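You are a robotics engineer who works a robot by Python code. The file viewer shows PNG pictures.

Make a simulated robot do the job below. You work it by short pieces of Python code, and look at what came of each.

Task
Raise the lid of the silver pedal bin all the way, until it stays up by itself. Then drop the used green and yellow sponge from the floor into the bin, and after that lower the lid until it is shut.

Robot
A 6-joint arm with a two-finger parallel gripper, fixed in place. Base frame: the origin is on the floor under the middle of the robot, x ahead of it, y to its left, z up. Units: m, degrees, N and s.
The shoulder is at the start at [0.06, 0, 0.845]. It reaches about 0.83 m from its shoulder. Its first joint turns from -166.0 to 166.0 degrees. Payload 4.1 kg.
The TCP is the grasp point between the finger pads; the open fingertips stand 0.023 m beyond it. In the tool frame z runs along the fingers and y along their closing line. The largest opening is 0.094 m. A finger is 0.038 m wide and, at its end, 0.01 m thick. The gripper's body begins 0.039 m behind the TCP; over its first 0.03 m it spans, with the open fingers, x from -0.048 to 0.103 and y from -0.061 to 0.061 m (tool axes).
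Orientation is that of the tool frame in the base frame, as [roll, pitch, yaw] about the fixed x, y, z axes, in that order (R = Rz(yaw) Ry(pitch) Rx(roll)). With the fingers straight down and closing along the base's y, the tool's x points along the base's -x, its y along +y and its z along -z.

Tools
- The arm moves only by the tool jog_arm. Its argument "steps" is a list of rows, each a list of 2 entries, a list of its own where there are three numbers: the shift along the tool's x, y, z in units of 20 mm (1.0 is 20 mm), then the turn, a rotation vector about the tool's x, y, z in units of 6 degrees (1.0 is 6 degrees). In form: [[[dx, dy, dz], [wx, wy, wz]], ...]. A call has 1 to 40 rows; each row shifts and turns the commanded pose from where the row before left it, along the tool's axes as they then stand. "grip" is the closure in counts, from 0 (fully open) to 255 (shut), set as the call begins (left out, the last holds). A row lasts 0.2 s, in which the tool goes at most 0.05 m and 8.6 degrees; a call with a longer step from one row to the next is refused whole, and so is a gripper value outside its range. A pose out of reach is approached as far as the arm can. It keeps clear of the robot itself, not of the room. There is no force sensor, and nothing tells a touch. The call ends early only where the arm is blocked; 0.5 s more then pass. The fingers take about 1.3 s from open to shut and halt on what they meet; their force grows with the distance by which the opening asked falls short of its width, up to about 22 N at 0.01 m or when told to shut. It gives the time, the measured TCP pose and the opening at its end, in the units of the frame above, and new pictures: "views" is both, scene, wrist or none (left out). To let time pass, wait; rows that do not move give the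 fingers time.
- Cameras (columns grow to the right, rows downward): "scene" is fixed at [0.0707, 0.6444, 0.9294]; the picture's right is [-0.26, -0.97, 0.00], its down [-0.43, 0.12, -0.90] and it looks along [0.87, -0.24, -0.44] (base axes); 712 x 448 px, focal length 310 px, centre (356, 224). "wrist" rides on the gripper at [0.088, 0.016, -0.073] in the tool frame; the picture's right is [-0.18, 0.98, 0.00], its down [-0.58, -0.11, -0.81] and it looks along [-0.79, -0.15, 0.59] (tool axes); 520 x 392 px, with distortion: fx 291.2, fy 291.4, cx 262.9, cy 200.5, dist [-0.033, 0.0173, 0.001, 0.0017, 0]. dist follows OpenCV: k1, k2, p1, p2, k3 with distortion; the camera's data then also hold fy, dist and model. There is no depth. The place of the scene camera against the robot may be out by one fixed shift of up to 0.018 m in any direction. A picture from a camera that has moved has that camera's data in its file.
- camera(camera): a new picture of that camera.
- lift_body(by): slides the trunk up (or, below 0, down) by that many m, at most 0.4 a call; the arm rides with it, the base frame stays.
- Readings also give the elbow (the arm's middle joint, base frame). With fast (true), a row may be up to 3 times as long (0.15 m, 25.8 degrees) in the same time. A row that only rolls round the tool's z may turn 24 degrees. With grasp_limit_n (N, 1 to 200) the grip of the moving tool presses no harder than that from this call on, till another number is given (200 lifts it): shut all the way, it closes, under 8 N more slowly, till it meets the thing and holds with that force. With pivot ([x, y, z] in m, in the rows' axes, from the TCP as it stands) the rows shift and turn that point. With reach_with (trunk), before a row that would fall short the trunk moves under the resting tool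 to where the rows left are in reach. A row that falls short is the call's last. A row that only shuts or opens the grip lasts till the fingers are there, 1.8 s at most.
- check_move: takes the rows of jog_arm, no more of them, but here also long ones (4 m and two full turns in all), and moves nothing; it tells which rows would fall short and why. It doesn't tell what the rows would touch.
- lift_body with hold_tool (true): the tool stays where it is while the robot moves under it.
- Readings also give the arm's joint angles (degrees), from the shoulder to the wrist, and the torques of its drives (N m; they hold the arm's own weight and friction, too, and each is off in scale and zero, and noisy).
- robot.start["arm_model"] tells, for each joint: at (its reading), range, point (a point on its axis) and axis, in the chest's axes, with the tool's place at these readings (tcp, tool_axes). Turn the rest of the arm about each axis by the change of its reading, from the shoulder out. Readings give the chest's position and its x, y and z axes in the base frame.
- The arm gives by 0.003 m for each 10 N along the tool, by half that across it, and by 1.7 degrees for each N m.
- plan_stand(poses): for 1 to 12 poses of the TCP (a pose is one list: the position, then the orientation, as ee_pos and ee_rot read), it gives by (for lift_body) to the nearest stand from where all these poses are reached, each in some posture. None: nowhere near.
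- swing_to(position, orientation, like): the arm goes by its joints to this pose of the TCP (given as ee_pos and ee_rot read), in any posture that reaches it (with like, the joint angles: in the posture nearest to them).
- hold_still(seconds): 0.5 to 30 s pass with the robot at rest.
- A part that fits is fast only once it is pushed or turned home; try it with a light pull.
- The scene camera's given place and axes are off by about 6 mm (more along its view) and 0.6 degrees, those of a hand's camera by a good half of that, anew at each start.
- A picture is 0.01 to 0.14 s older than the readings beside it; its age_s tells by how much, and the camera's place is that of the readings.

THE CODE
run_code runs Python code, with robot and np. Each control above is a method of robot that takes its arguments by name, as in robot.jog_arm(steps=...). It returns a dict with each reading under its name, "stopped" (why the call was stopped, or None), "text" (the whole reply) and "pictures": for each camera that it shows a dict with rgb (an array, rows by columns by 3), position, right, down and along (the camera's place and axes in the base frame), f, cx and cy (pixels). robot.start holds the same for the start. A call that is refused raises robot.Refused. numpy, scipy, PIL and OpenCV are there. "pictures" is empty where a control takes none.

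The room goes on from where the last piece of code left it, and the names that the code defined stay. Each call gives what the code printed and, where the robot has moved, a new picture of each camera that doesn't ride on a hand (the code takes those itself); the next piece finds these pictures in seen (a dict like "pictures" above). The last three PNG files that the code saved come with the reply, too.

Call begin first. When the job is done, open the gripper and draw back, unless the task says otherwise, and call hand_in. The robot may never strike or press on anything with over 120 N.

Request:
begin()

```text
The code runs in /workdir/runs/start0.
t: 0.0
ee_pos: [0.3715, 0.2916, 0.8455]
ee_rot: [-180.0, 0.0, 179.9]
width: 0.0941
joint angles: [-43.1, 13.7, 0.0, 102.8, 0.0, 63.5, 43.1]
joint torques: [0.63, -17.39, 1.12, -7.1, -0.07, -0.05, -0.03]
elbow: [0.1408, 0.0767, 1.1403]
trunk travel left (down, up): [-0.275, 0.315]
chest position: [-0.0004, -0.0002, 0.8449]
chest axes: [[1.0, 0.0002, 0.0], [-0.0002, 1.0, -0.0001], [0.0, 0.0001, 1.0]]
at 0 s; pictures: scene
```

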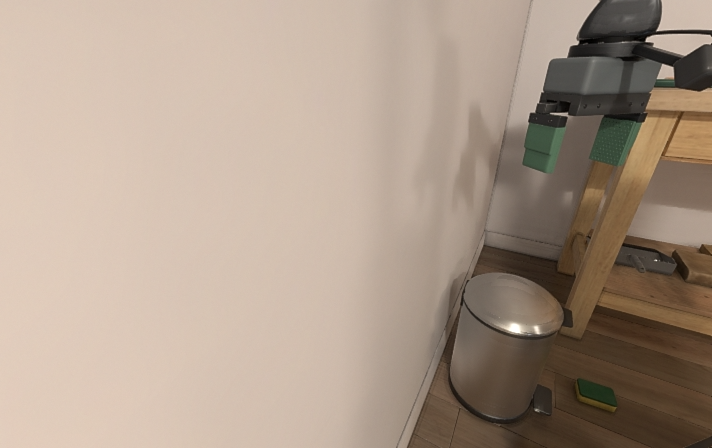

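```python
import json
from PIL import Image
print({k:(v if k!='pictures' else None) for k,v in robot.start.items()})
r=robot.camera(camera='wrist')
print(r['text'])
p=r['pictures']['wrist']
print({k:v for k,v in p.items() if k!='rgb'})
Image.fromarray(p['rgb']).resize((1040,784),Image.LANCZOS).save('w.png')
s=robot.start['pictures']['scene']
print({k:v for k,v in s.items() if k!='rgb'})
Image.fromarray(s['rgb']).crop((400,200,712,448)).resize((1248,992),Image.LANCZOS).save('s.png')
```

```text
{'stopped': None, 'text': 't: 0.0\nee_pos: [0.3715, 0.2916, 0.8455]\nee_rot: [-180.0, 0.0, 179.9]\nwidth: 0.0941\njoint angles: [-43.1, 13.7, 0.0, 102.8, 0.0, 63.5, 43.1]\njoint torques: [0.63, -17.39, 1.12, -7.1, -0.07, -0.05, -0.03]\nelbow: [0.1408, 0.0767, 1.1403]\ntrunk travel left (down, up): [-0.275, 0.315]\nchest position: [-0.0004, -0.0002, 0.8449]\nchest axes: [[1.0, 0.0002, 0.0], [-0.0002, 1.0, -0.0001], [0.0, 0.0001, 1.0]]', 't': 0.0, 'ee_pos': [0.3715, 0.2916, 0.8455], 'ee_rot': [-180.0, 0.0, 179.9], 'width': 0.0941, 'joint angles': [-43.1, 13.7, 0.0, 102.8, 0.0, 63.5, 43.1], 'joint torques': [0.63, -17.39, 1.12, -7.1, -0.07, -0.05, -0.03], 'elbow': [0.1408, 0.0767, 1.1403], 'trunk travel left (down, up)': [-0.275, 0.315], 'chest position': [-0.0004, -0.0002, 0.8449], 'chest axes': [[1.0, 0.0002, 0.0], [-0.0002, 1.0, -0.0001], [0.0, 0.0001, 1.0]], 'pictures': None, 'arm_model': {'at': [-43.08, 13.72, 0.0, 102.79, 0.0, 63.49, 43.07], 'range': [[-164.0, 164.0], [-84.0, 118.0], [0.0, 0.0], [2.0, 147.0], [-164.0, 164.0], [-115.0, 115.0], [-172.0, 172.0]], 'point': [[0.06, -0.0001, -0.1608], [0.06, -0.0001, 0.0001], [0.0762, 0.0151, 0.091], [0.1398, 0.0745, 0.2947], [0.2221, 0.1514, 0.2791], [0.3718, 0.2914, 0.1768], [0.3718, 0.2914, 0.1068]], 'axis': [[0.0, 0.0001, -1.0],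 [-0.683, 0.7304, 0.0001], [0.0, 0.0, 0.0], [-0.683, 0.7304, 0.0001], [0.6536, 0.6113, -0.4463], [-0.6831, 0.7304, 0.0], [0.0, 0.0001, -1.0]], 'slides': [False, False, False, False, False, False, False], 'tcp': [0.3718, 0.2914, -0.0002], 'tool_axes': [[-1.0, -0.0003, 0.0], [-0.0003, 1.0, 0.0001], [0.0, 0.0001, -1.0]]}}
taken
{'position': array([0.283 , 0.3072, 0.9156]), 'right': array([1.836e-01, 9.830e-01, 2.000e-04]), 'down': array([ 0.5811, -0.1088,  0.8065]), 'along': array([ 0.7928, -0.148 , -0.5913]), 'f': 291.2, 'cx': 262.9, 'cy': 200.5, 'fy': 291.4, 'dist': array([-0.033 ,  0.0173,  0.001 ,  0.0017,  0.    ]), 'model': 'radial', 'age_s': 0.029}
{'position': array([0.0707, 0.6444, 0.9294]), 'right': array([-0.262 , -0.9651,  0.    ]), 'down': array([-0.4264,  0.1158, -0.8971]), 'along': array([ 0.8657, -0.2351, -0.4419]), 'f': 309.5, 'cx': 356.0, 'cy': 224.0, 'age_s': 0.072}
at 0 s; pictures: w.png, s.png
```

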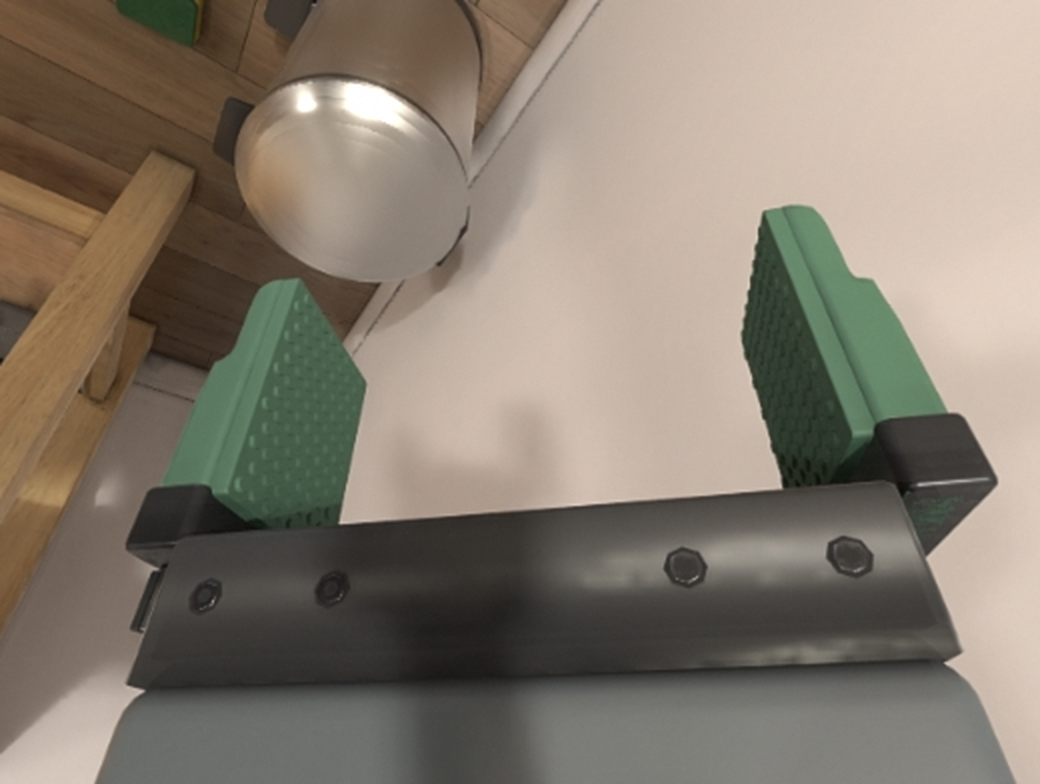

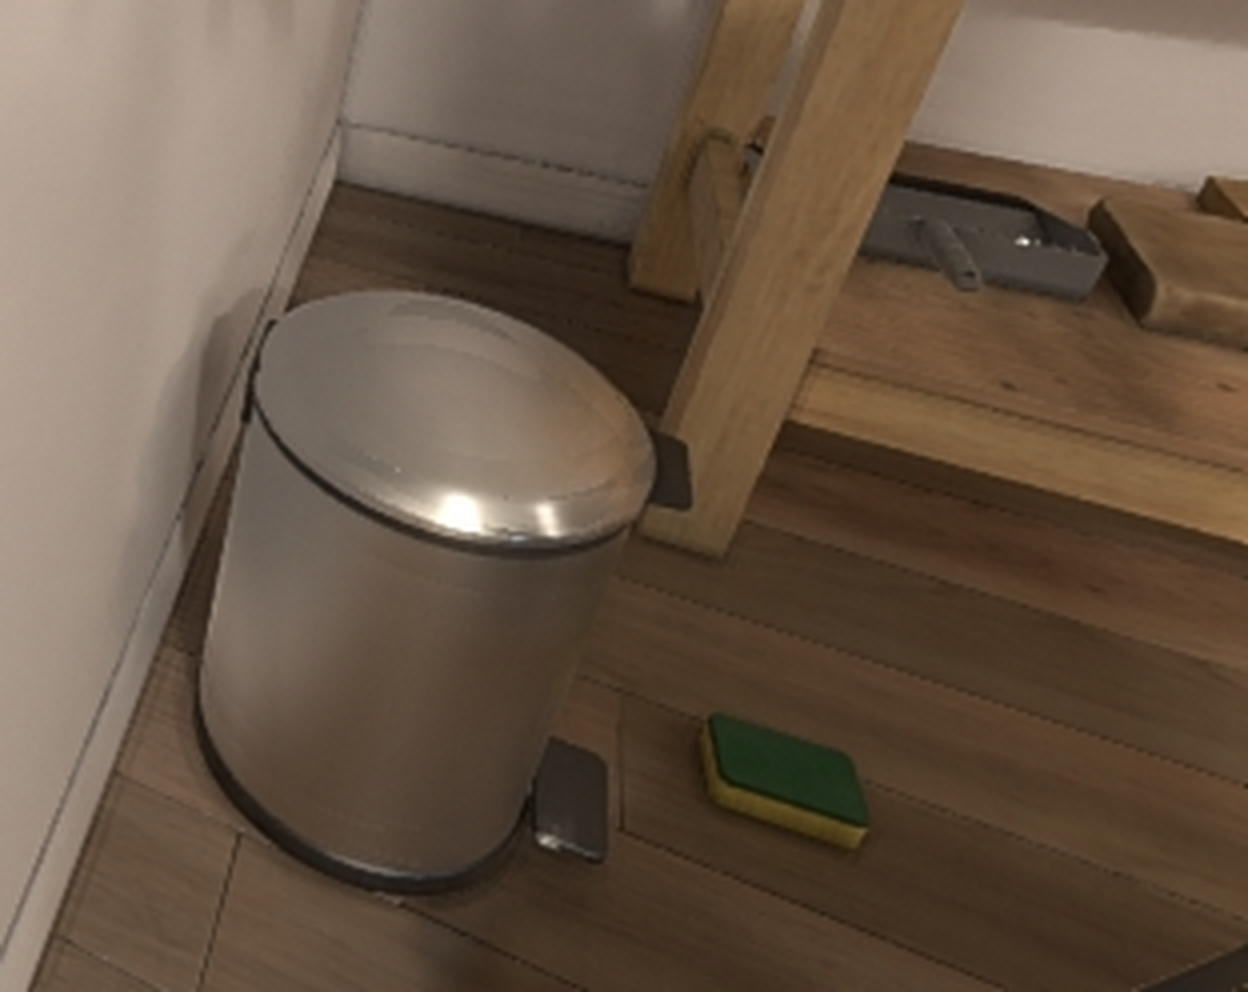

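```python
import cv2
from scipy.spatial.transform import Rotation as Rot
np.set_printoptions(precision=4,suppress=True)
def ray(p,u,v):
    if 'dist' in p and p.get('dist') is not None:
        K=np.array([[p['f'],0,p['cx']],[0,p.get('fy',p['f']),p['cy']],[0,0,1]])
        x,y=cv2.undistortPoints(np.array([[[u,v]]],float),K,np.array(p['dist'],float))[0,0]
    else:
        x=(u-p['cx'])/p['f'];y=(v-p['cy'])/p['f']
    d=np.array(p['along'])+x*np.array(p['right'])+y*np.array(p['down'])
    return np.array(p['position']),d/np.linalg.norm(d)
def onz(p,u,v,z):
    o,d=ray(p,u,v);return o+d*(z-o[2])/d[2]
def proj(p,X):
    X=np.atleast_2d(X)-np.array(p['position'])
    c=np.stack([X@p['right'],X@p['down'],X@p['along']],1)
    x=c[:,0]/c[:,2];y=c[:,1]/c[:,2]
    if p.get('dist') is not None:
        k1,k2,p1,p2,k3=p['dist'];r2=x*x+y*y
        f=1+k1*r2+k2*r2**2+k3*r2**3
        x,y=x*f+2*p1*x*y+p2*(r2+2*x*x),y*f+p1*(r2+2*y*y)+2*p2*x*y
    return np.stack([p['cx']+p['f']*x,p['cy']+p.get('fy',p['f'])*y],1)
def tri(*obs):
    A=np.zeros((3,3));b=np.zeros(3);rs=[]
    for p,u,v in obs:
        o,d=ray(p,u,v);M=np.eye(3)-np.outer(d,d);A+=M;b+=M@o;rs.append((o,M))
    X=np.linalg.solve(A,b)
    return X,[round(float(np.linalg.norm(M@(X-o))),4) for o,M in rs]
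S0=s;W0=p
sc=lambda u,v:(400+(u+.5)/4-.5,200+(v+.5)/4-.5)
print('tab',tri((S0,*sc(682,475)),(W0,224/2,125/2)))
print('hinge',tri((S0,*sc(255,372)),(W0,455/2,240/2)))
print('sponge',onz(S0,*sc(785,770),0.03))
print('pedal',onz(S0,*sc(572,800),0.02))
for q in [(40,990),(335,185),(180,560),(720,560),(645,540),(632,290),(400,893),(197,710)]:
    print(q,onz(S0,*sc(*q),0))
for q in [(155,150),(195,170),(480,135),(565,0)]:
    print(q,onz(W0,q[0]/2,q[1]/2,0))
```

```text
tab (array([ 0.5146, -0.0419,  0.3617]), [0.0044, 0.0044])
hinge (array([0.7159, 0.134 , 0.3281]), [0.0055, 0.0055])
sponge [ 0.4879 -0.2463  0.03  ]
pedal [ 0.5161 -0.0741  0.02  ]
(40, 990) [0.5086 0.3722 0.    ]
(335, 185) [ 1.4092 -0.5035  0.    ]
(180, 560) [0.8259 0.0844 0.    ]
(720, 560) [ 0.6892 -0.4191  0.    ]
(645, 540) [ 0.7287 -0.3703 -0.    ]
(632, 290) [ 1.0758 -0.7077  0.    ]
(400, 893) [ 0.4998  0.089  -0.    ]
(197, 710) [0.6752 0.1539 0.    ]
(155, 150) [ 0.6887 -0.4076  0.    ]
(195, 170) [ 0.7353 -0.3641  0.    ]
(480, 135) [0.769  0.1396 0.    ]
(565, 0) [0.6001 0.3025 0.    ]
at 0 s; pictures: none, as the robot has not moved
```

```python
state={'last':robot.start}
def pose(r=None):
    r=r or state['last']
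    return np.array(r['ee_pos'],float),Rot.from_euler('xyz',r['ee_rot'],degrees=True).as_matrix()
def eul(R): return Rot.from_matrix(R).as_euler('xyz',degrees=True).round(2).tolist()
def rows_for(path,P0=None,R0=None,dmax=0.03,amax=6.0):
    if P0 is None: P0,R0=pose()
    rows=[]
    for P1,R1 in path:
        P1=np.array(P1,float)
        rv=Rot.from_matrix(R0.T@R1).as_rotvec()
        n=int(max(1,np.ceil(np.linalg.norm(P1-P0)/dmax-1e-6),np.ceil(np.degrees(np.linalg.norm(rv))/amax-1e-6)))
        Rc=R0.copy()
        for i in range(n):
            d=Rc.T@((P1-P0)/n)
            rows.append([(d/0.02).tolist(),(np.degrees(rv/n)/6).tolist()])
            Rc=Rc@Rot.from_rotvec(rv/n).as_matrix()
        P0,R0=P1,R1
    return rows
def brief(r):
    print('t',r['t'],'pos',r['ee_pos'],'rot',r['ee_rot'],'w',r['width'],'stopped',r['stopped'])
    print('   q',r['joint angles'],'tq',r['joint torques'],'elbow',r['elbow'],'chest z',r['chest position'][2])
def go(path,dmax=0.03,amax=6.0,quiet=False,**kw):
    rows=rows_for(path,dmax=dmax,amax=amax)
    for i in range(0,len(rows),40):
        r=robot.jog_arm(steps=rows[i:i+40],**kw);state['last']=r
        if r['stopped']: break
    if not quiet or r['stopped']:
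        brief(r);P,R=pose();print('   err',(P-np.array(path[-1][0])),round(np.degrees(Rot.from_matrix(R.T@path[-1][1]).magnitude()),2))
    return r
def chk(path,**kw):
    r=robot.check_move(steps=rows_for(path,**kw));print(r['text']);return r
def frame(z,x):
    z=np.array(z,float);z/=np.linalg.norm(z);x=np.array(x,float);x-=z*(x@z);x/=np.linalg.norm(x)
    return np.stack([x,np.cross(z,x),z],1)
def down(az): # fingers down, camera looking toward azimuth az
    a=np.radians(az);return frame([0,0,-1],[-np.cos(a),-np.sin(a),0])
pics={}
def snap(name,cam='wrist',scale=2,save=True):
    p=robot.camera(camera=cam)['pictures'][cam];pics[name]=p
    if save:
        im=Image.fromarray(p['rgb']);im.resize((im.width*scale,im.height*scale),Image.LANCZOS).save(name+'.png')
    return p
def crop(p,box,k,name,pts=None):
    im=np.array(Image.fromarray(p['rgb']).crop(box).resize(((box[2]-box[0])*k,(box[3]-box[1])*k),Image.BICUBIC))
    if pts is not None:
        for u,v in proj(p,pts):
            if np.isfinite(u) and abs(u)<5000 and abs(v)<5000:
                cv2.circle(im,(int(round((u-box[0]+.5)*k-.5)),int(round((v-box[1]+.5)*k-.5))),1,(255,0,0),-1)
    Image.fromarray(im).save(name+'.png')
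path=[([0.36,0.15,0.70],down(-15))]
chk(path)
go(path)
snap('w1')
path=[([0.38,-0.10,0.62],down(30))]
chk(path)
go(path)
snap('w2')
```

```text
every row is in reach
t 1.9 pos [0.3623, 0.1495, 0.6976] rot [-179.9, -0.1, 165.3] w 0.0941 stopped None
   q [-26.2, 15.9, 0.0, 130.3, 0.1, 33.9, 40.9] tq [0.25, -15.52, 0.79, -4.76, -0.21, -0.01, 0.06] elbow [0.1667, 0.0525, 1.133] chest z 0.845
   err [ 0.0023 -0.0005 -0.0024] 0.33
every row is in reach
t 4.2 pos [0.3763, -0.0994, 0.6214] rot [179.7, 0.1, -149.9] w 0.0941 stopped None
   q [17.6, 28.5, 0.0, 130.9, 0.8, 20.8, -48.5] tq [1.05, -17.76, 0.48, -3.06, -0.15, -0.19, -0.05] elbow [0.2313, -0.0578, 1.1017] chest z 0.8449
   err [-0.0037  0.0006  0.0014] 0.33
at 4 s; pictures: scene, w1.png, w2.png
```

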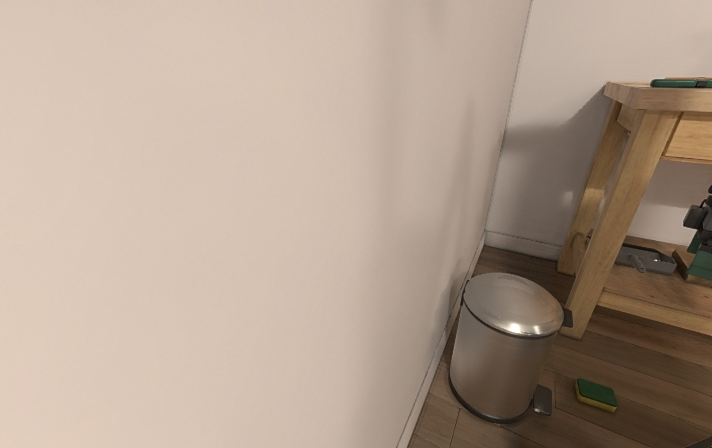

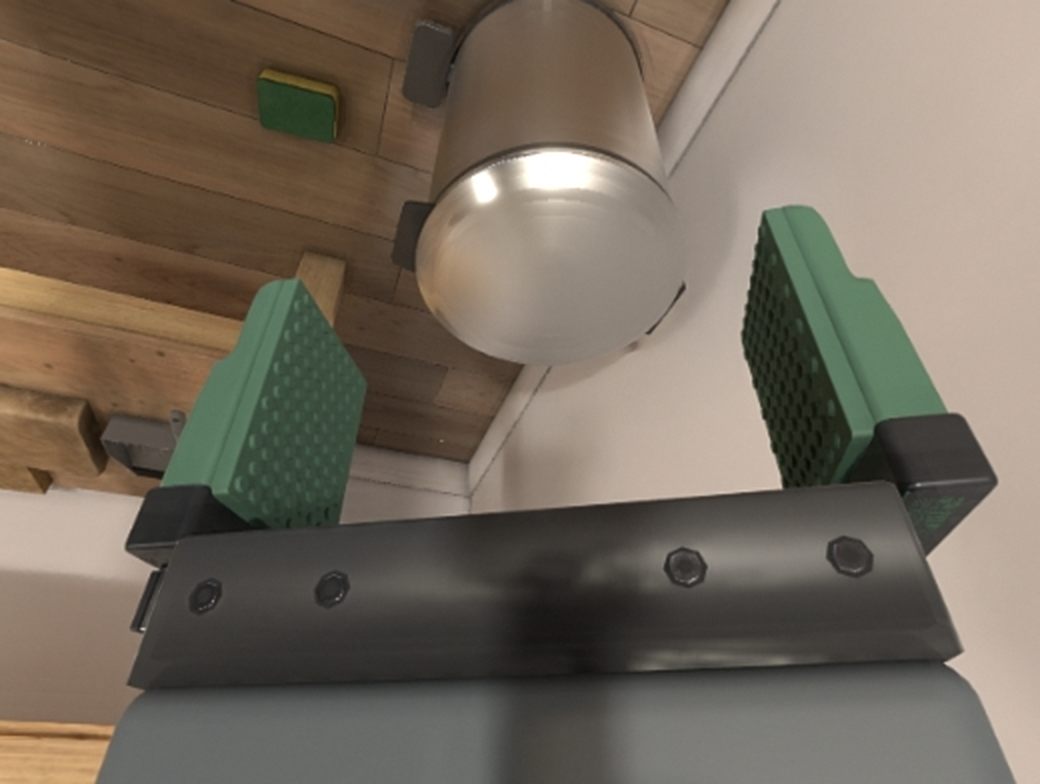

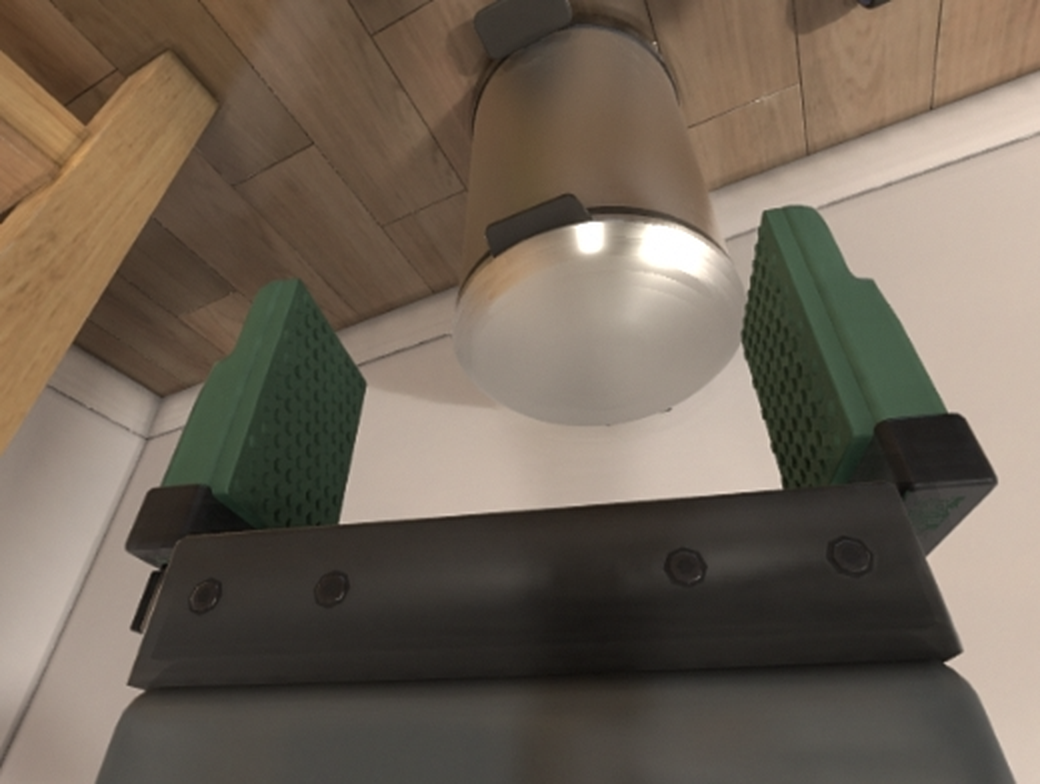

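```python
crop(pics['w1'],(180,50,360,200),6,'c1')
crop(pics['w2'],(210,80,390,230),6,'c2')
crop(seen['scene'],(440,260,600,430),6,'c3')
pics['s1']=seen['scene']
```

```text
at 4 s; pictures: c1.png, c2.png, c3.png
```

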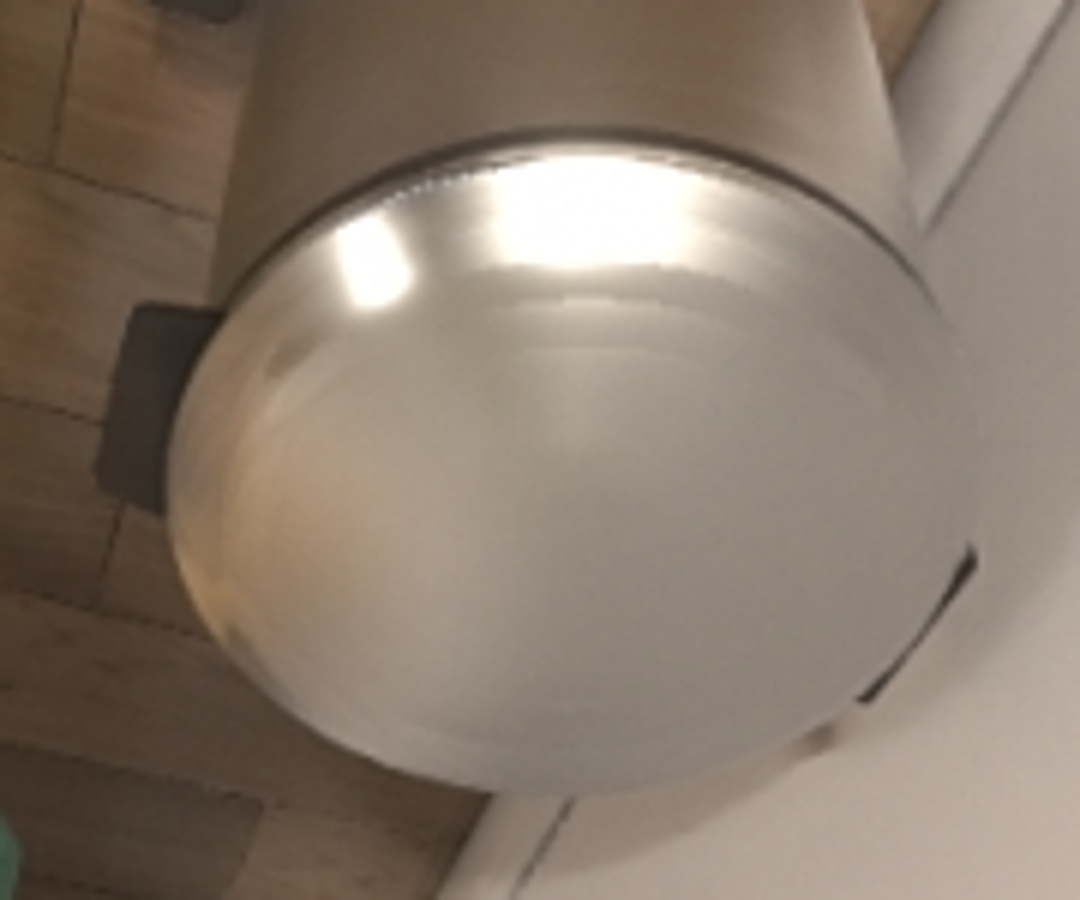

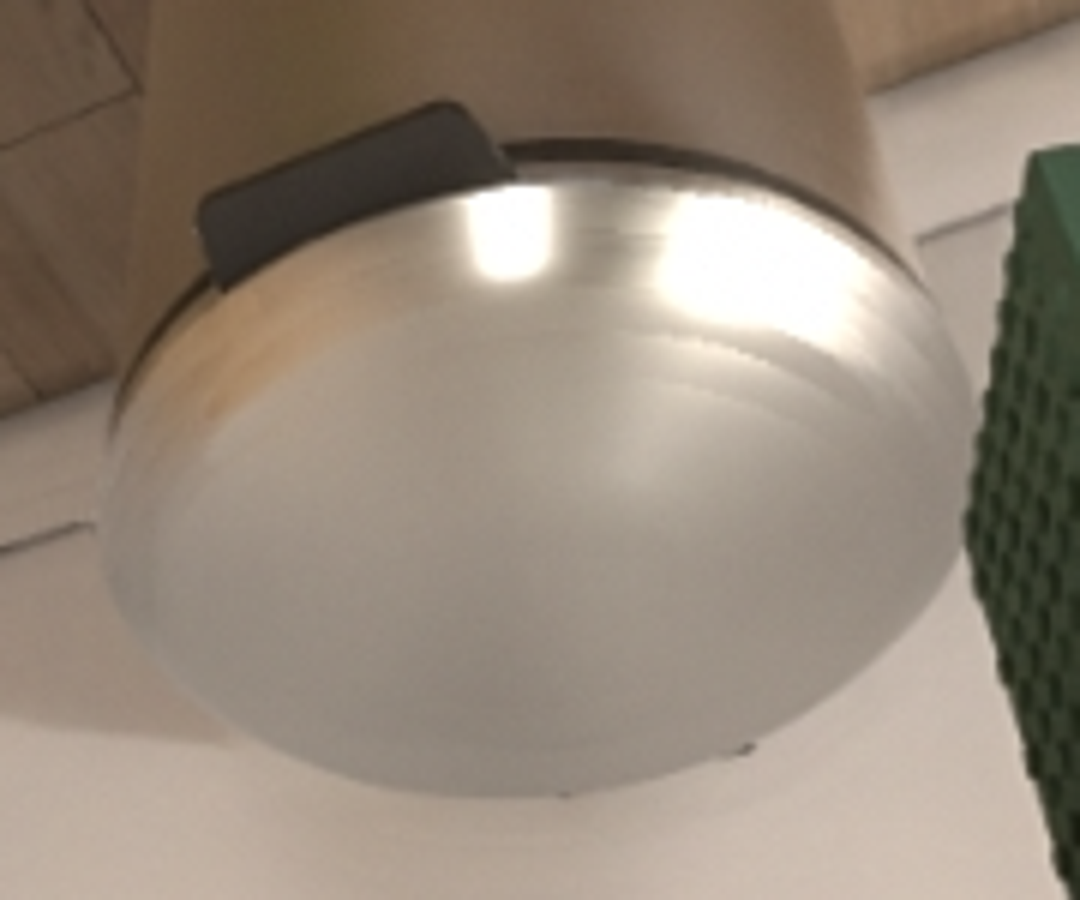

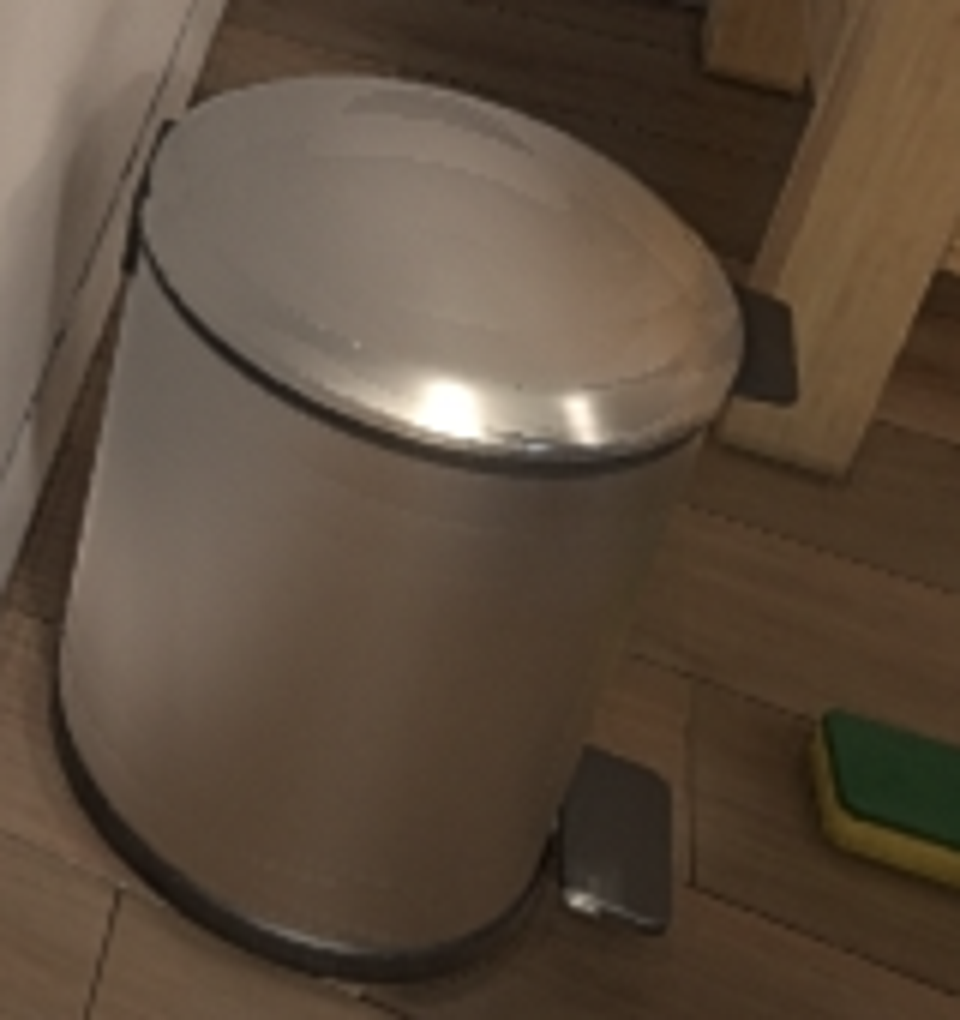

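```python
def cp(box,k): return lambda u,v:(box[0]+(u+.5)/k-.5,box[1]+(v+.5)/k-.5)
c1=cp((180,50),6);c2=cp((210,80),6);c3=cp((440,260),6)
w1,w2,s1=pics['w1'],pics['w2'],pics['s1']
tA=tri((w1,*c1(133,303)),(w2,*c2(458,98)));print('tab near corner',tA)
tB=tri((w1,*c1(92,488)),(w2,*c2(192,205)));print('tab far corner',tB)
print(tri((w1,*c1(133,303)),(w2,*c2(458,98)),(s1,*c3(800,405))))
print(tri((w1,*c1(92,488)),(w2,*c2(192,205)),(s1,*c3(790,300))))
print('root near',tri((w1,*c1(222,315)),(w2,*c2(517,178))))
print('root far',tri((w1,*c1(165,515)),(w2,*c2(222,292))))
print('hinge near',tri((w1,*c1(978,562)),(w2,*c2(753,750))),tri((w1,*c1(978,562)),(w2,*c2(753,750)),(s1,*c3(123,265))))
print('hinge far',tri((w1,*c1(868,704)),(w2,*c2(565,797))),tri((w1,*c1(868,704)),(w2,*c2(565,797)),(s1,*c3(168,122))))
print('wall', onz(w2,355,95,0),onz(w2,519,35,0),onz(w2,81,197,0),onz(w2,200,155,0), onz(w1,235,231,0), onz(w1,365,0,0))
print('skirt top',tri((w1,235,248),(w2,73,219)),tri((w1,235,231),(w2,81,197)))
print('dark thing',onz(w2,435,2,0))
print('table corner', onz(s1,606,83,0.8),onz(s1,606,83,0.85),onz(s1,630,88,0.8),onz(s1,630,88,0.85))
```

```text
tab near corner (array([ 0.4924, -0.025 ,  0.3594]), [0.0014, 0.0014])
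tab far corner (array([ 0.5386, -0.0721,  0.3607]), [0.0006, 0.0006])
(array([ 0.4895, -0.0255,  0.361 ]), [0.0019, 0.0031, 0.0039])
(array([ 0.5363, -0.0721,  0.3631]), [0.0017, 0.0011, 0.0017])
root near (array([ 0.5057, -0.0047,  0.3608]), [0.0018, 0.0018])
root far (array([ 0.5579, -0.0584,  0.3617]), [0.002, 0.002])
hinge near (array([0.6804, 0.1601, 0.3635]), [0.0022, 0.0022]) (array([0.6834, 0.1656, 0.3448]), [0.0107, 0.0146, 0.0237])
hinge far (array([0.7236, 0.1122, 0.3664]), [0.0009, 0.0009]) (array([0.7264, 0.1134, 0.3624]), [0.0017, 0.0025, 0.0028])
wall [0.6452 0.2648 0.    ] [0.3843 0.5313 0.    ] [ 1.3963 -0.5046  0.    ] [ 1.0103 -0.0933  0.    ] [ 1.4015 -0.5085  0.    ] [0.6146 0.2864 0.    ]
skirt top (array([ 1.3958, -0.4983,  0.1028]), [0.0, 0.0]) (array([ 1.3931, -0.5035,  0.0038]), [0.0016, 0.0016])
dark thing [0.3964 0.2964 0.    ]
table corner [ 3.3766 -3.5153  0.8   ] [ 2.0992 -1.908   0.85  ] [ 2.2983 -2.4494  0.8   ] [ 1.4376 -1.2539  0.85  ]
at 4 s; pictures: none, as the robot has not moved
```

```python
H=np.array([0.702,0.136,0.36]);n=np.array([-0.711,-0.703,0]);n/=np.linalg.norm(n);a=np.array([-n[1],n[0],0]);Z=np.array([0,0,1.])
print(a)
def B(dn,da,z): return np.array([H[0],H[1],0])+dn*n+da*a+z*Z
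def toB(X): X=np.array(X)-np.array([H[0],H[1],0]);return np.array([X@n,X@a,X[2]])
path=[(B(0.2,-0.1,0.58),down(-10)),(B(0.09,-0.14,0.50),down(-35))]
chk(path);go(path);snap('w3')
path=[(B(0.13,-0.02,0.54),frame(-Z+0.35*n,n))]
chk(path)
```

```text
[ 0.7031 -0.7111  0.    ]
every row is in reach
t 7.1 pos [0.5427, 0.1716, 0.4999] rot [-179.8, 0.3, 144.7] w 0.0941 stopped None
   q [-19.6, 65.7, 0.0, 81.6, -0.7, 32.6, 55.5] tq [0.54, -26.46, 1.08, -4.78, -0.26, -0.03, 0.03] elbow [0.3423, 0.097, 0.9402] chest z 0.8449
   err [ 0.0031 -0.0007 -0.0001] 0.47
every row is in reach
at 7 s; pictures: scene, w3.png
```

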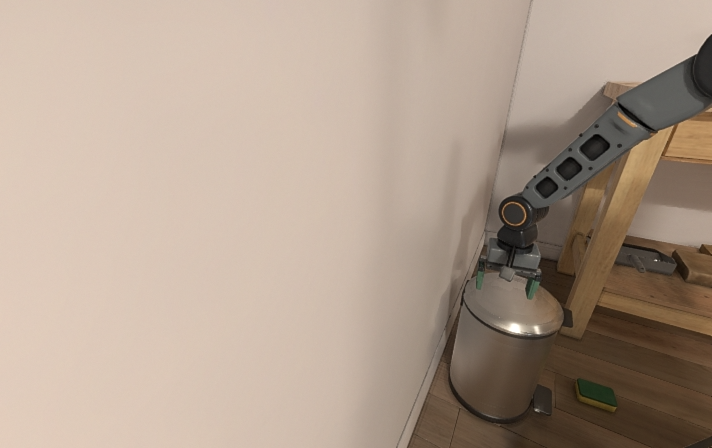

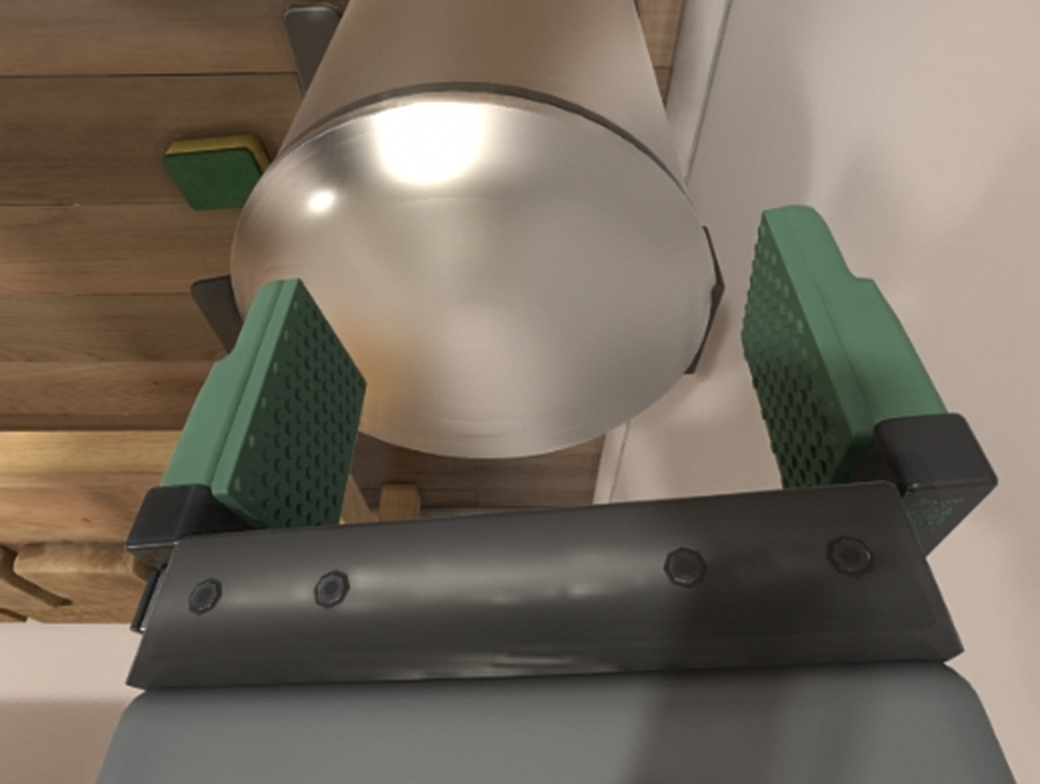

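```python
w3=pics['w3']
X,e=tri((w1,*c1(978,562)),(w2,*c2(753,750)),(w3,724/2-.25,287/2-.25));print(toB(X),e)
X,e=tri((w1,*c1(868,704)),(w2,*c2(565,797)),(w3,694/2-.25,374/2-.25));print(toB(X),e)
X,e=tri((w1,*c1(133,303)),(w2,*c2(458,98)),(w3,190/2-.25,285/2-.25));print(toB(X),e)
for q in [(w2,355,95),(w2,519,35),(w2,200,155),(w1,365,0),(w3,340,0),(w3,334,55),(w3,296,250)]: print('foot',toB(onz(*q,0)))
for q in [(w2,365,120),(w2,519,68),(w2,200,174),(w1,389,0),(w3,365,0),(w3,344,92),(w3,306,250)]: print('top',toB(onz(*q,0.1)))
def forkR(p,side=1):
    p=np.radians(p);return frame(-n*np.cos(p)-Z*np.sin(p),side*a)
def L(th,r,m=0,da=0):
    t=np.radians(th);return H+r*(n*np.cos(t)+Z*np.sin(t))+m*(-n*np.sin(t)+Z*np.cos(t))+da*a
for side in (1,-1):
    poses=[L(th,0.27).tolist()+eul(forkR(th*0.4,side)) for th in (0,20,40,60,80,100)]+[L(0,0.33).tolist()+eul(forkR(0,side))]
    print(robot.plan_stand(poses=poses)['text'])
    path=[(B(0.3,-0.05,0.55),down(0)),(L(0,0.33,0.05),forkR(0,side))]+[(L(th,0.27),forkR(th*0.4,side)) for th in (0,20,40,60,80,100)]
    chk(path,dmax=0.2,amax=30)
```

```text
[-0.0028 -0.0319  0.3624] [0.0022, 0.0023, 0.0006]
[-0.0018  0.0334  0.3638] [0.002, 0.001, 0.0013]
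[ 0.2607 -0.0312  0.3564] [0.0024, 0.0013, 0.0014]
foot [-0.0501 -0.1315  0.    ]
foot [-0.052  -0.5044  0.    ]
foot [-0.058   0.3798  0.    ]
foot [-0.0437 -0.1684  0.    ]
foot [-0.0394 -0.0276  0.    ]
foot [-0.0469  0.069   0.    ]
foot [-0.0414  0.9282 -0.    ]
top [-0.0575 -0.1356  0.1   ]
top [-0.0576 -0.4615  0.1   ]
top [-0.0483  0.3583  0.1   ]
top [-0.0489 -0.2065  0.1   ]
top [-0.0524 -0.0622  0.1   ]
top [-0.054   0.0861  0.1   ]
top [-0.0545  0.726   0.1   ]
by: -0.1
would fall short: row 3, 4, 5, 6, 7, 8, 9, 10, 11, 12, 13 (row 3: the arm can't take that pose from this posture; short by 0.015 m and 14.0 degrees; another posture of the arm reaches the last pose; with reach_with the robot looks for a place from which the rows are in reach)
by: -0.1
every row is in reach
at 7 s; pictures: scene
```

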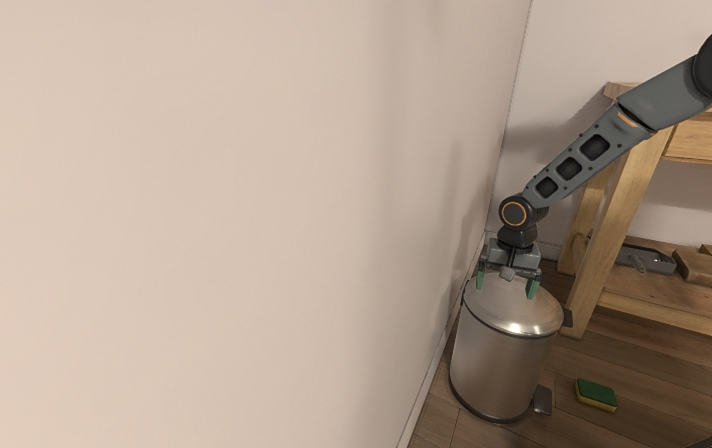

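```python
go([(B(0.2,-0.1,0.56),down(-35)),(B(0.34,-0.02,0.58),forkR(60,-1))])
r=robot.lift_body(by=-0.12);state['last']=r;brief(r)
path=[(B(0.36,0,0.42),forkR(25,-1)),(B(0.35,0,0.36),forkR(0,-1))]
chk(path)
go(path);snap('w4')
```

```text
t 9.7 pos [0.4457, -0.0906, 0.5794] rot [149.9, -0.1, 134.5] w 0.0941 stopped None
   q [25.4, 42.6, 0.0, 123.1, 84.4, 28.3, -60.7] tq [0.71, -20.51, 1.17, -2.84, -0.1, 0.28, -0.01] elbow [0.2767, -0.1021, 1.0508] chest z 0.8449
   err [-0.0005 -0.0018 -0.0006] 0.23
t 11.7 pos [0.4457, -0.0907, 0.4599] rot [150.0, 0.0, 134.6] w 0.0941 stopped None
   q [25.4, 42.5, 0.0, 123.1, 84.1, 28.2, -60.5] tq [0.41, -19.76, 0.58, -2.92, 0.09, 0.23, 0.01] elbow [0.2724, -0.1008, 0.9295] chest z 0.7257
every row is in reach
t 14.4 pos [0.4514, -0.1092, 0.3591] rot [89.7, -0.2, 134.8] w 0.0941 stopped None
   q [41.2, 88.7, 0.0, 90.3, 94.0, 90.2, -88.8] tq [1.62, -23.6, 0.62, -0.71, -0.21, 0.72, 0.02] elbow [0.2981, -0.2061, 0.694] chest z 0.7257
   err [-0.0017  0.0009 -0.0009] 0.38
at 14 s; pictures: scene, w4.png
```

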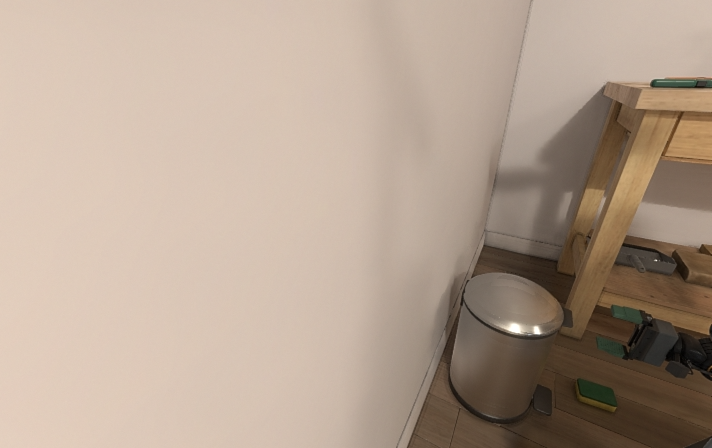

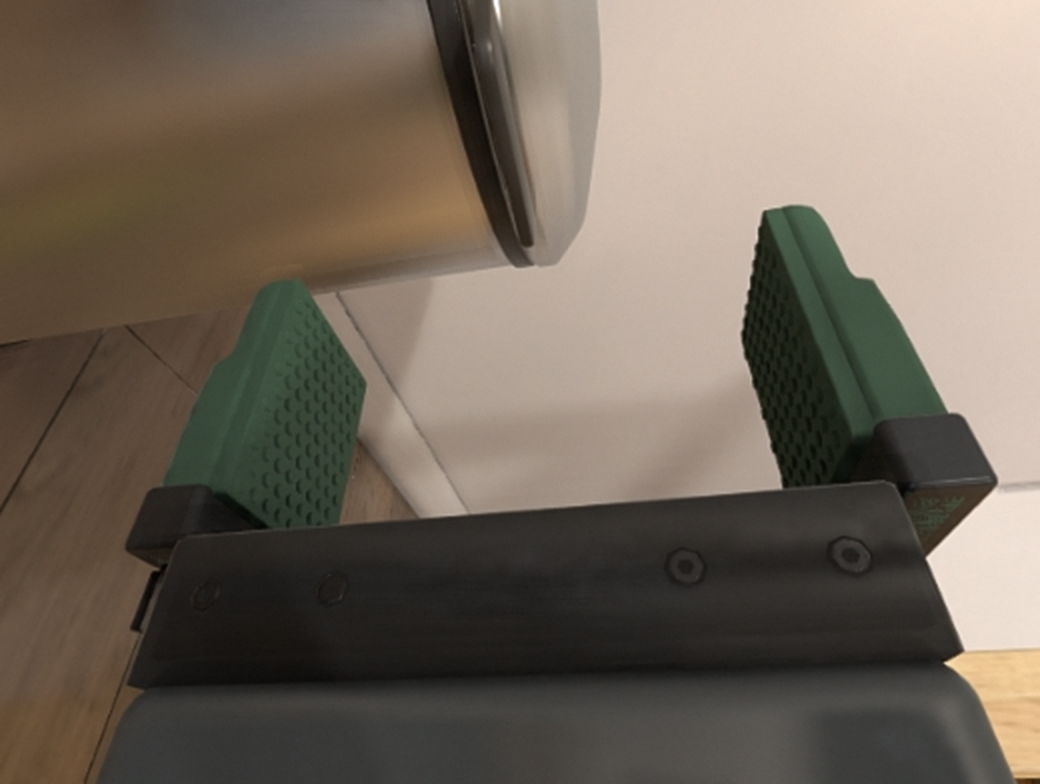

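```python
go([(B(0.315,0,0.41),forkR(0,-1))]);snap('w5')
go([(B(0.315,0,0.335),forkR(0,-1))]);snap('w6')
pts=np.array([B(0.261,da,0.358) for da in np.linspace(-.033,.033,12)]+[B(dn,da,0.358) for da in (-.033,.033) for dn in np.linspace(.236,.261,5)])
crop(pics['w5'],(60,0,340,220),4,'c1',pts)
crop(pics['w6'],(160,0,440,220),4,'c2',pts)
crop(pics['w4'],(120,0,400,220),4,'c3',pts)
```

```text
t 15.5 pos [0.4796, -0.0852, 0.4117] rot [90.5, 0.1, 134.7] w 0.0941 stopped None
   q [35.5, 79.1, 0.0, 98.9, 99.7, 89.2, -88.2] tq [1.18, -22.36, 0.73, -1.34, -0.13, 0.74, -0.03] elbow [0.3146, -0.182, 0.7478] chest z 0.7256
   err [0.0016 0.0003 0.0017] 0.51
t 16.5 pos [0.478, -0.0847, 0.3334] rot [89.7, 0.0, 134.7] w 0.0941 stopped None
   q [35.6, 93.9, 0.0, 83.5, 99.9, 89.9, -87.5] tq [0.89, -23.32, 0.97, -0.84, -0.02, 0.64, -0.08] elbow [0.31, -0.1792, 0.6682] chest z 0.7257
   err [-0.      0.0008 -0.0016] 0.3
at 17 s; pictures: scene, c1.png, c2.png, c3.png
```

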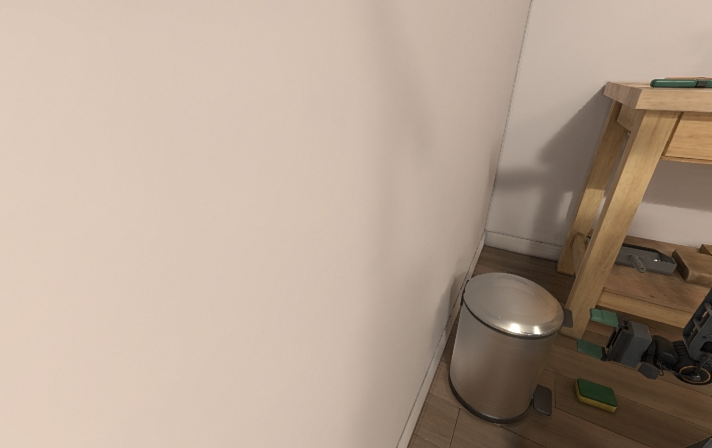

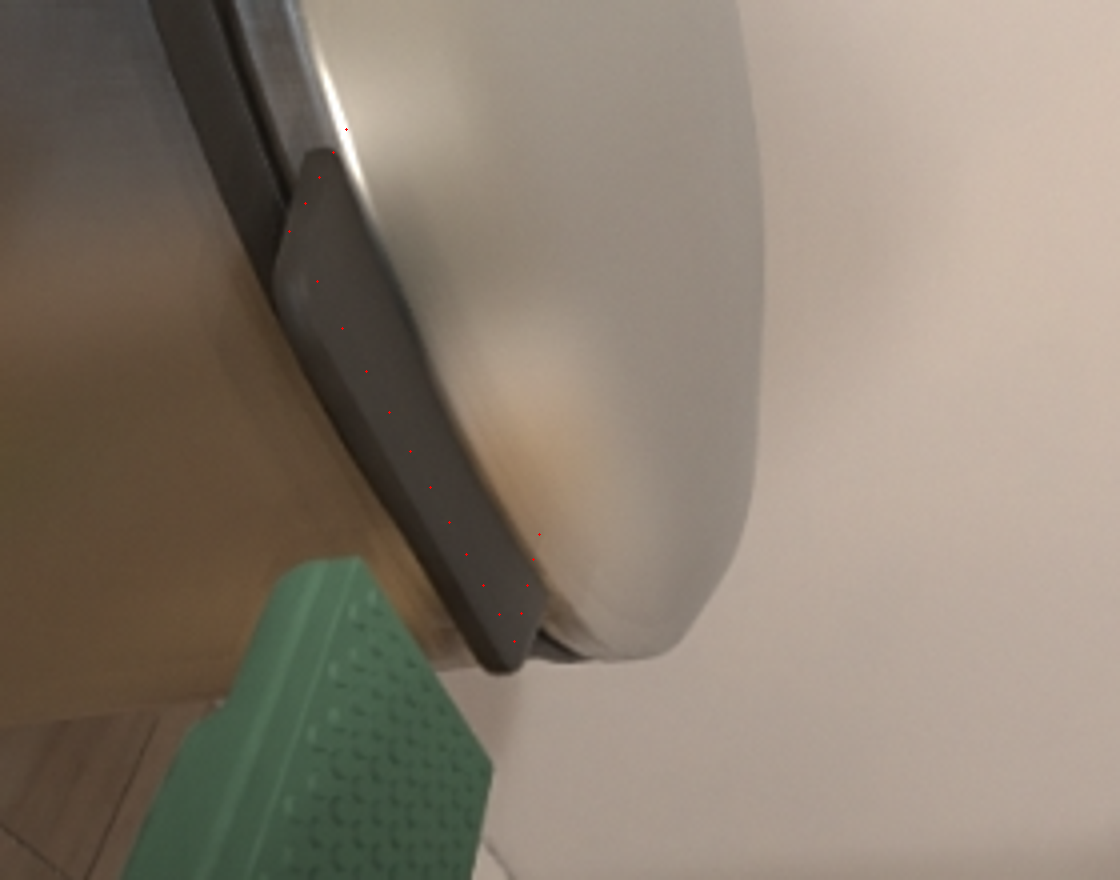

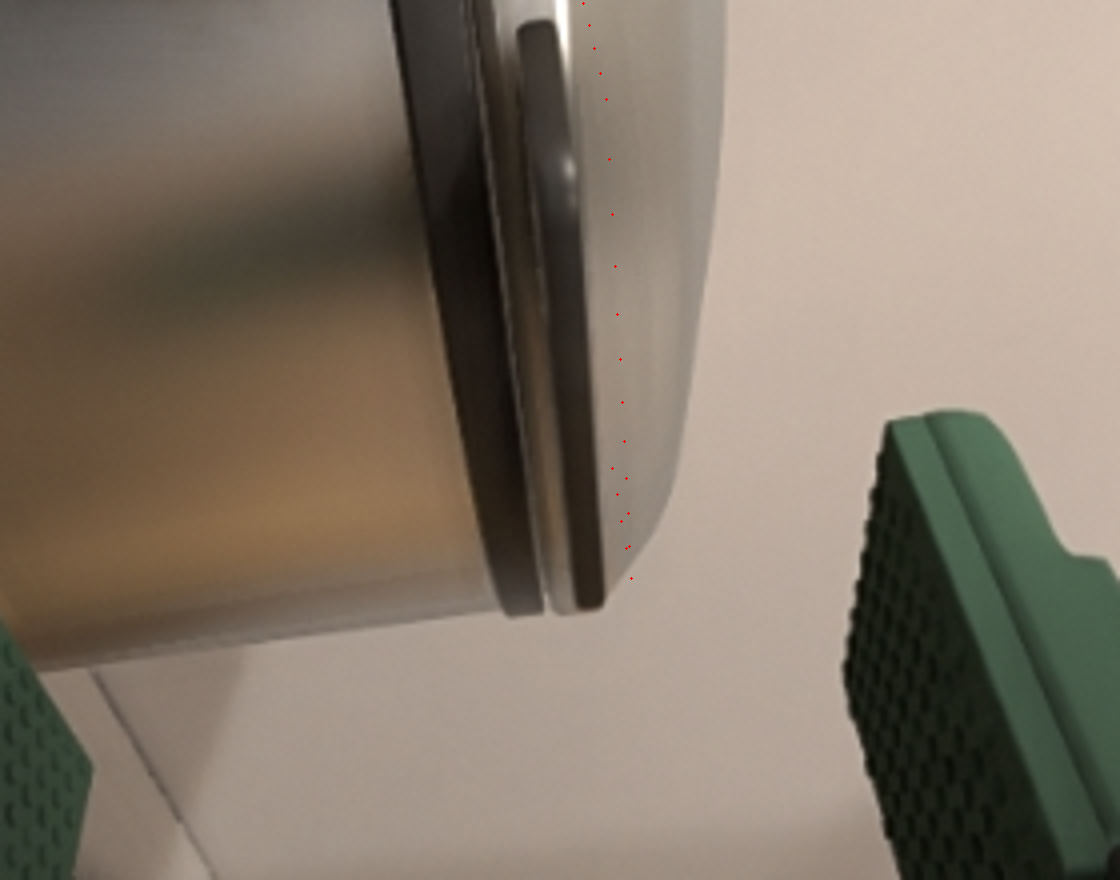

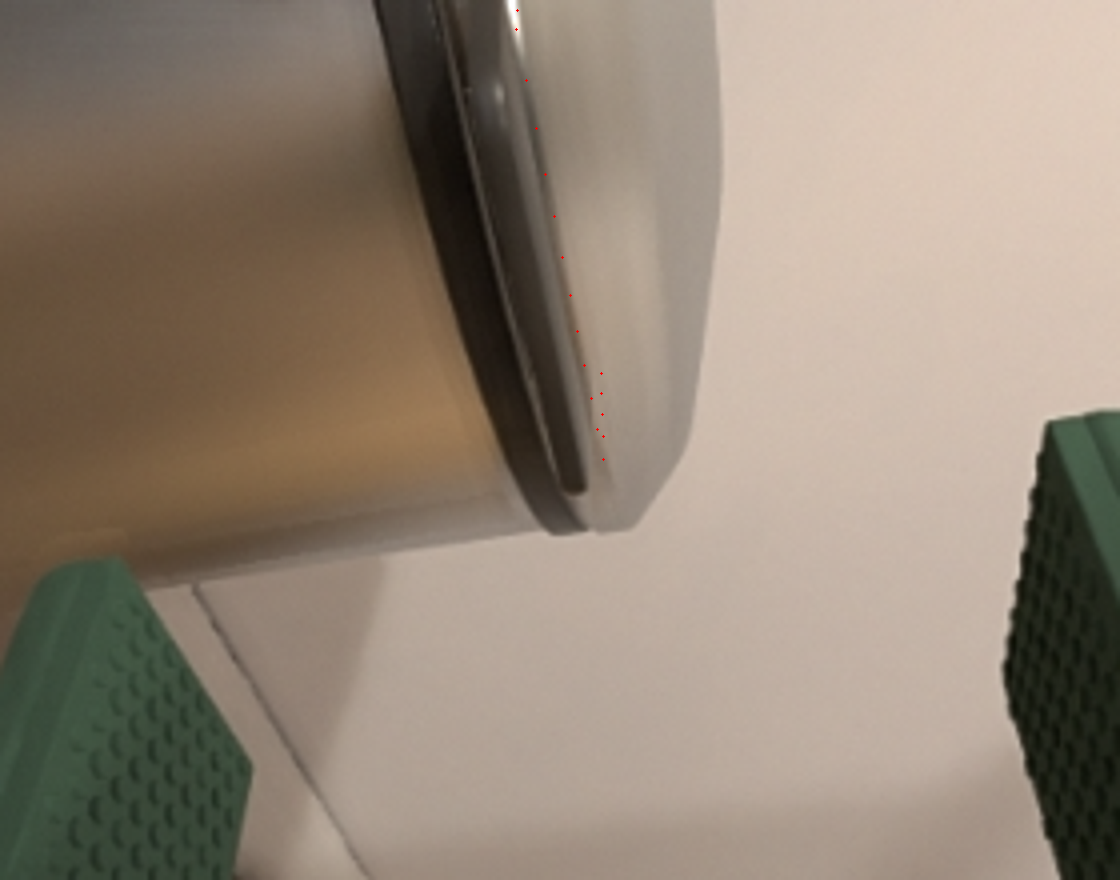

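```python
w4,w5,w6=pics['w4'],pics['w5'],pics['w6']
k5=cp((60,0),4);k6=cp((160,0),4);k4=cp((120,0),4)
for nm,o in [('far',[(w5,*k5(502,672)),(w6,*k6(590,609)),(w4,*k4(574,493))]),('hl',[(w5,*k5(298,288)),(w6,*k6(568,170)),(w4,*k4(497,93))]),('rootnear',[(w5,*k5(320,148)),(w6,*k6(535,20))]),
  ('far all',[(w5,*k5(502,672)),(w6,*k6(590,609)),(w4,*k4(574,493)),(w2,*c2(197,205))])]:
    X,e=tri(*o);print(nm,toB(X),e)
P,R=pose()
tips=np.array([P+R@np.array([x,y,0.023]) for x in (-.019,.019) for y in (-.047,.047)])
print(proj(w6,tips)*2)
print(R.T@(w6['position']-P))
from scipy.optimize import least_squares
# lid rim circle: top of dark ring (gap line), and tab outer edge
def raydist_circle(p,u,v,c,r):
    o,d=ray(p,u,v);t=np.linspace(0,2*np.pi,1440);X=c+r*np.stack([np.cos(t),np.sin(t),0*t],1)
    q=proj(p,X);ok=((X-p['position'])@p['along'])>0.02
    return np.min(np.linalg.norm(q[ok]-[u,v],axis=1))
obs=[(w5,*k5(150,10)),(w5,*k5(215,170)),(w5,*k5(270,288)),(w6,*k6(392,5)),(w6,*k6(432,280)),(w6,*k6(475,520)),(w6,*k6(505,615)),(w4,*k4(376,5)),(w4,*k4(440,250)),(w4,*k4(505,460)),(w4,*k4(548,532)),
 (w3,220,41),(w3,160,60),(w3,290,52.5),(w3,330,80),(w1,*c1(580,127)),(w1,*c1(330,200)),(w1,*c1(850,208)),(w2,*c2(600,138)),(w2,*c2(850,207)),(w2,*c2(160,325))]
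f=lambda x:[raydist_circle(*o,B(x[0],x[1],x[2]),x[3]) for o in obs]
sol=least_squares(f,[0.125,0,0.34,0.12],diff_step=1e-2,x_scale=0.01);print(sol.x,np.round(sol.fun,1))
```

```text
far [0.2582 0.0415 0.3517] [0.0005, 0.0003, 0.0003]
hl [ 0.2581 -0.0252  0.3537] [0.0, 0.0001, 0.0001]
rootnear [ 0.2336 -0.031   0.3525] [0.0004, 0.0004]
far all [0.259  0.0388 0.3523] [0.0018, 0.0011, 0.0015, 0.0041]
[[365.6992 366.9215]
 [744.8753 319.7939]
 [292.5857 251.8688]
 [768.1753 176.194 ]]
[ 0.0869  0.0148 -0.0723]
[0.1166 0.0046 0.3359 0.1221] [2.1 2.7 2.9 1.  0.5 1.3 3.1 0.5 0.6 1.1 3.2 0.3 0.9 0.8 1.1 0.8 1.6 0.2
 1.5 0.9 2.2]
at 17 s; pictures: none, as the robot has not moved
```

```python
def intool(p,u,v,y,P,R):
    o,d=ray(p,u,v);o=R.T@(o-P);d=R.T@d;return o+d*(y-o[1])/d[1]
for u,v,y in [(299,279,-.047),(366,383,-.047),(764,211,.047),(742,335,.047),(213,492,-.047),(853,437,.047)]:
    print(intool(w6,u/2-.25,v/2-.25,y,P,R))
print(R.T@w6['right'],R.T@w6['down'],R.T@w6['along'])
# outer edge of tab: lower silhouette in w5 on plane z=0.3505; root line on top z=0.3545
for q in [(300,355),(400,527),(478,655)]: print('edge',toB(onz(w5,*k5(*q),0.3505)))
for q in [(337,153),(395,280),(440,400),(500,520),(548,597)]: print('root',toB(onz(w5,*k5(*q),0.3545)))
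```

```text
[ 0.0148 -0.047   0.0195]
[-0.0205 -0.047   0.019 ]
[0.0119 0.047  0.0225]
[-0.0249  0.047   0.0237]
[ 0.0177 -0.047  -0.0314]
[ 0.0118  0.047  -0.0287]
[-0.1837  0.983   0.    ] [-0.58   -0.1085 -0.8074] [-0.7936 -0.1484  0.5901]
edge [ 0.26   -0.0181  0.3505]
edge [0.2604 0.0091 0.3505]
edge [0.2599 0.0359 0.3505]
root [ 0.234  -0.0298  0.3545]
root [ 0.2352 -0.013   0.3545]
root [0.2394 0.0036 0.3545]
root [0.2395 0.0264 0.3545]
root [0.2363 0.0468 0.3545]
at 17 s; pictures: none, as the robot has not moved
```

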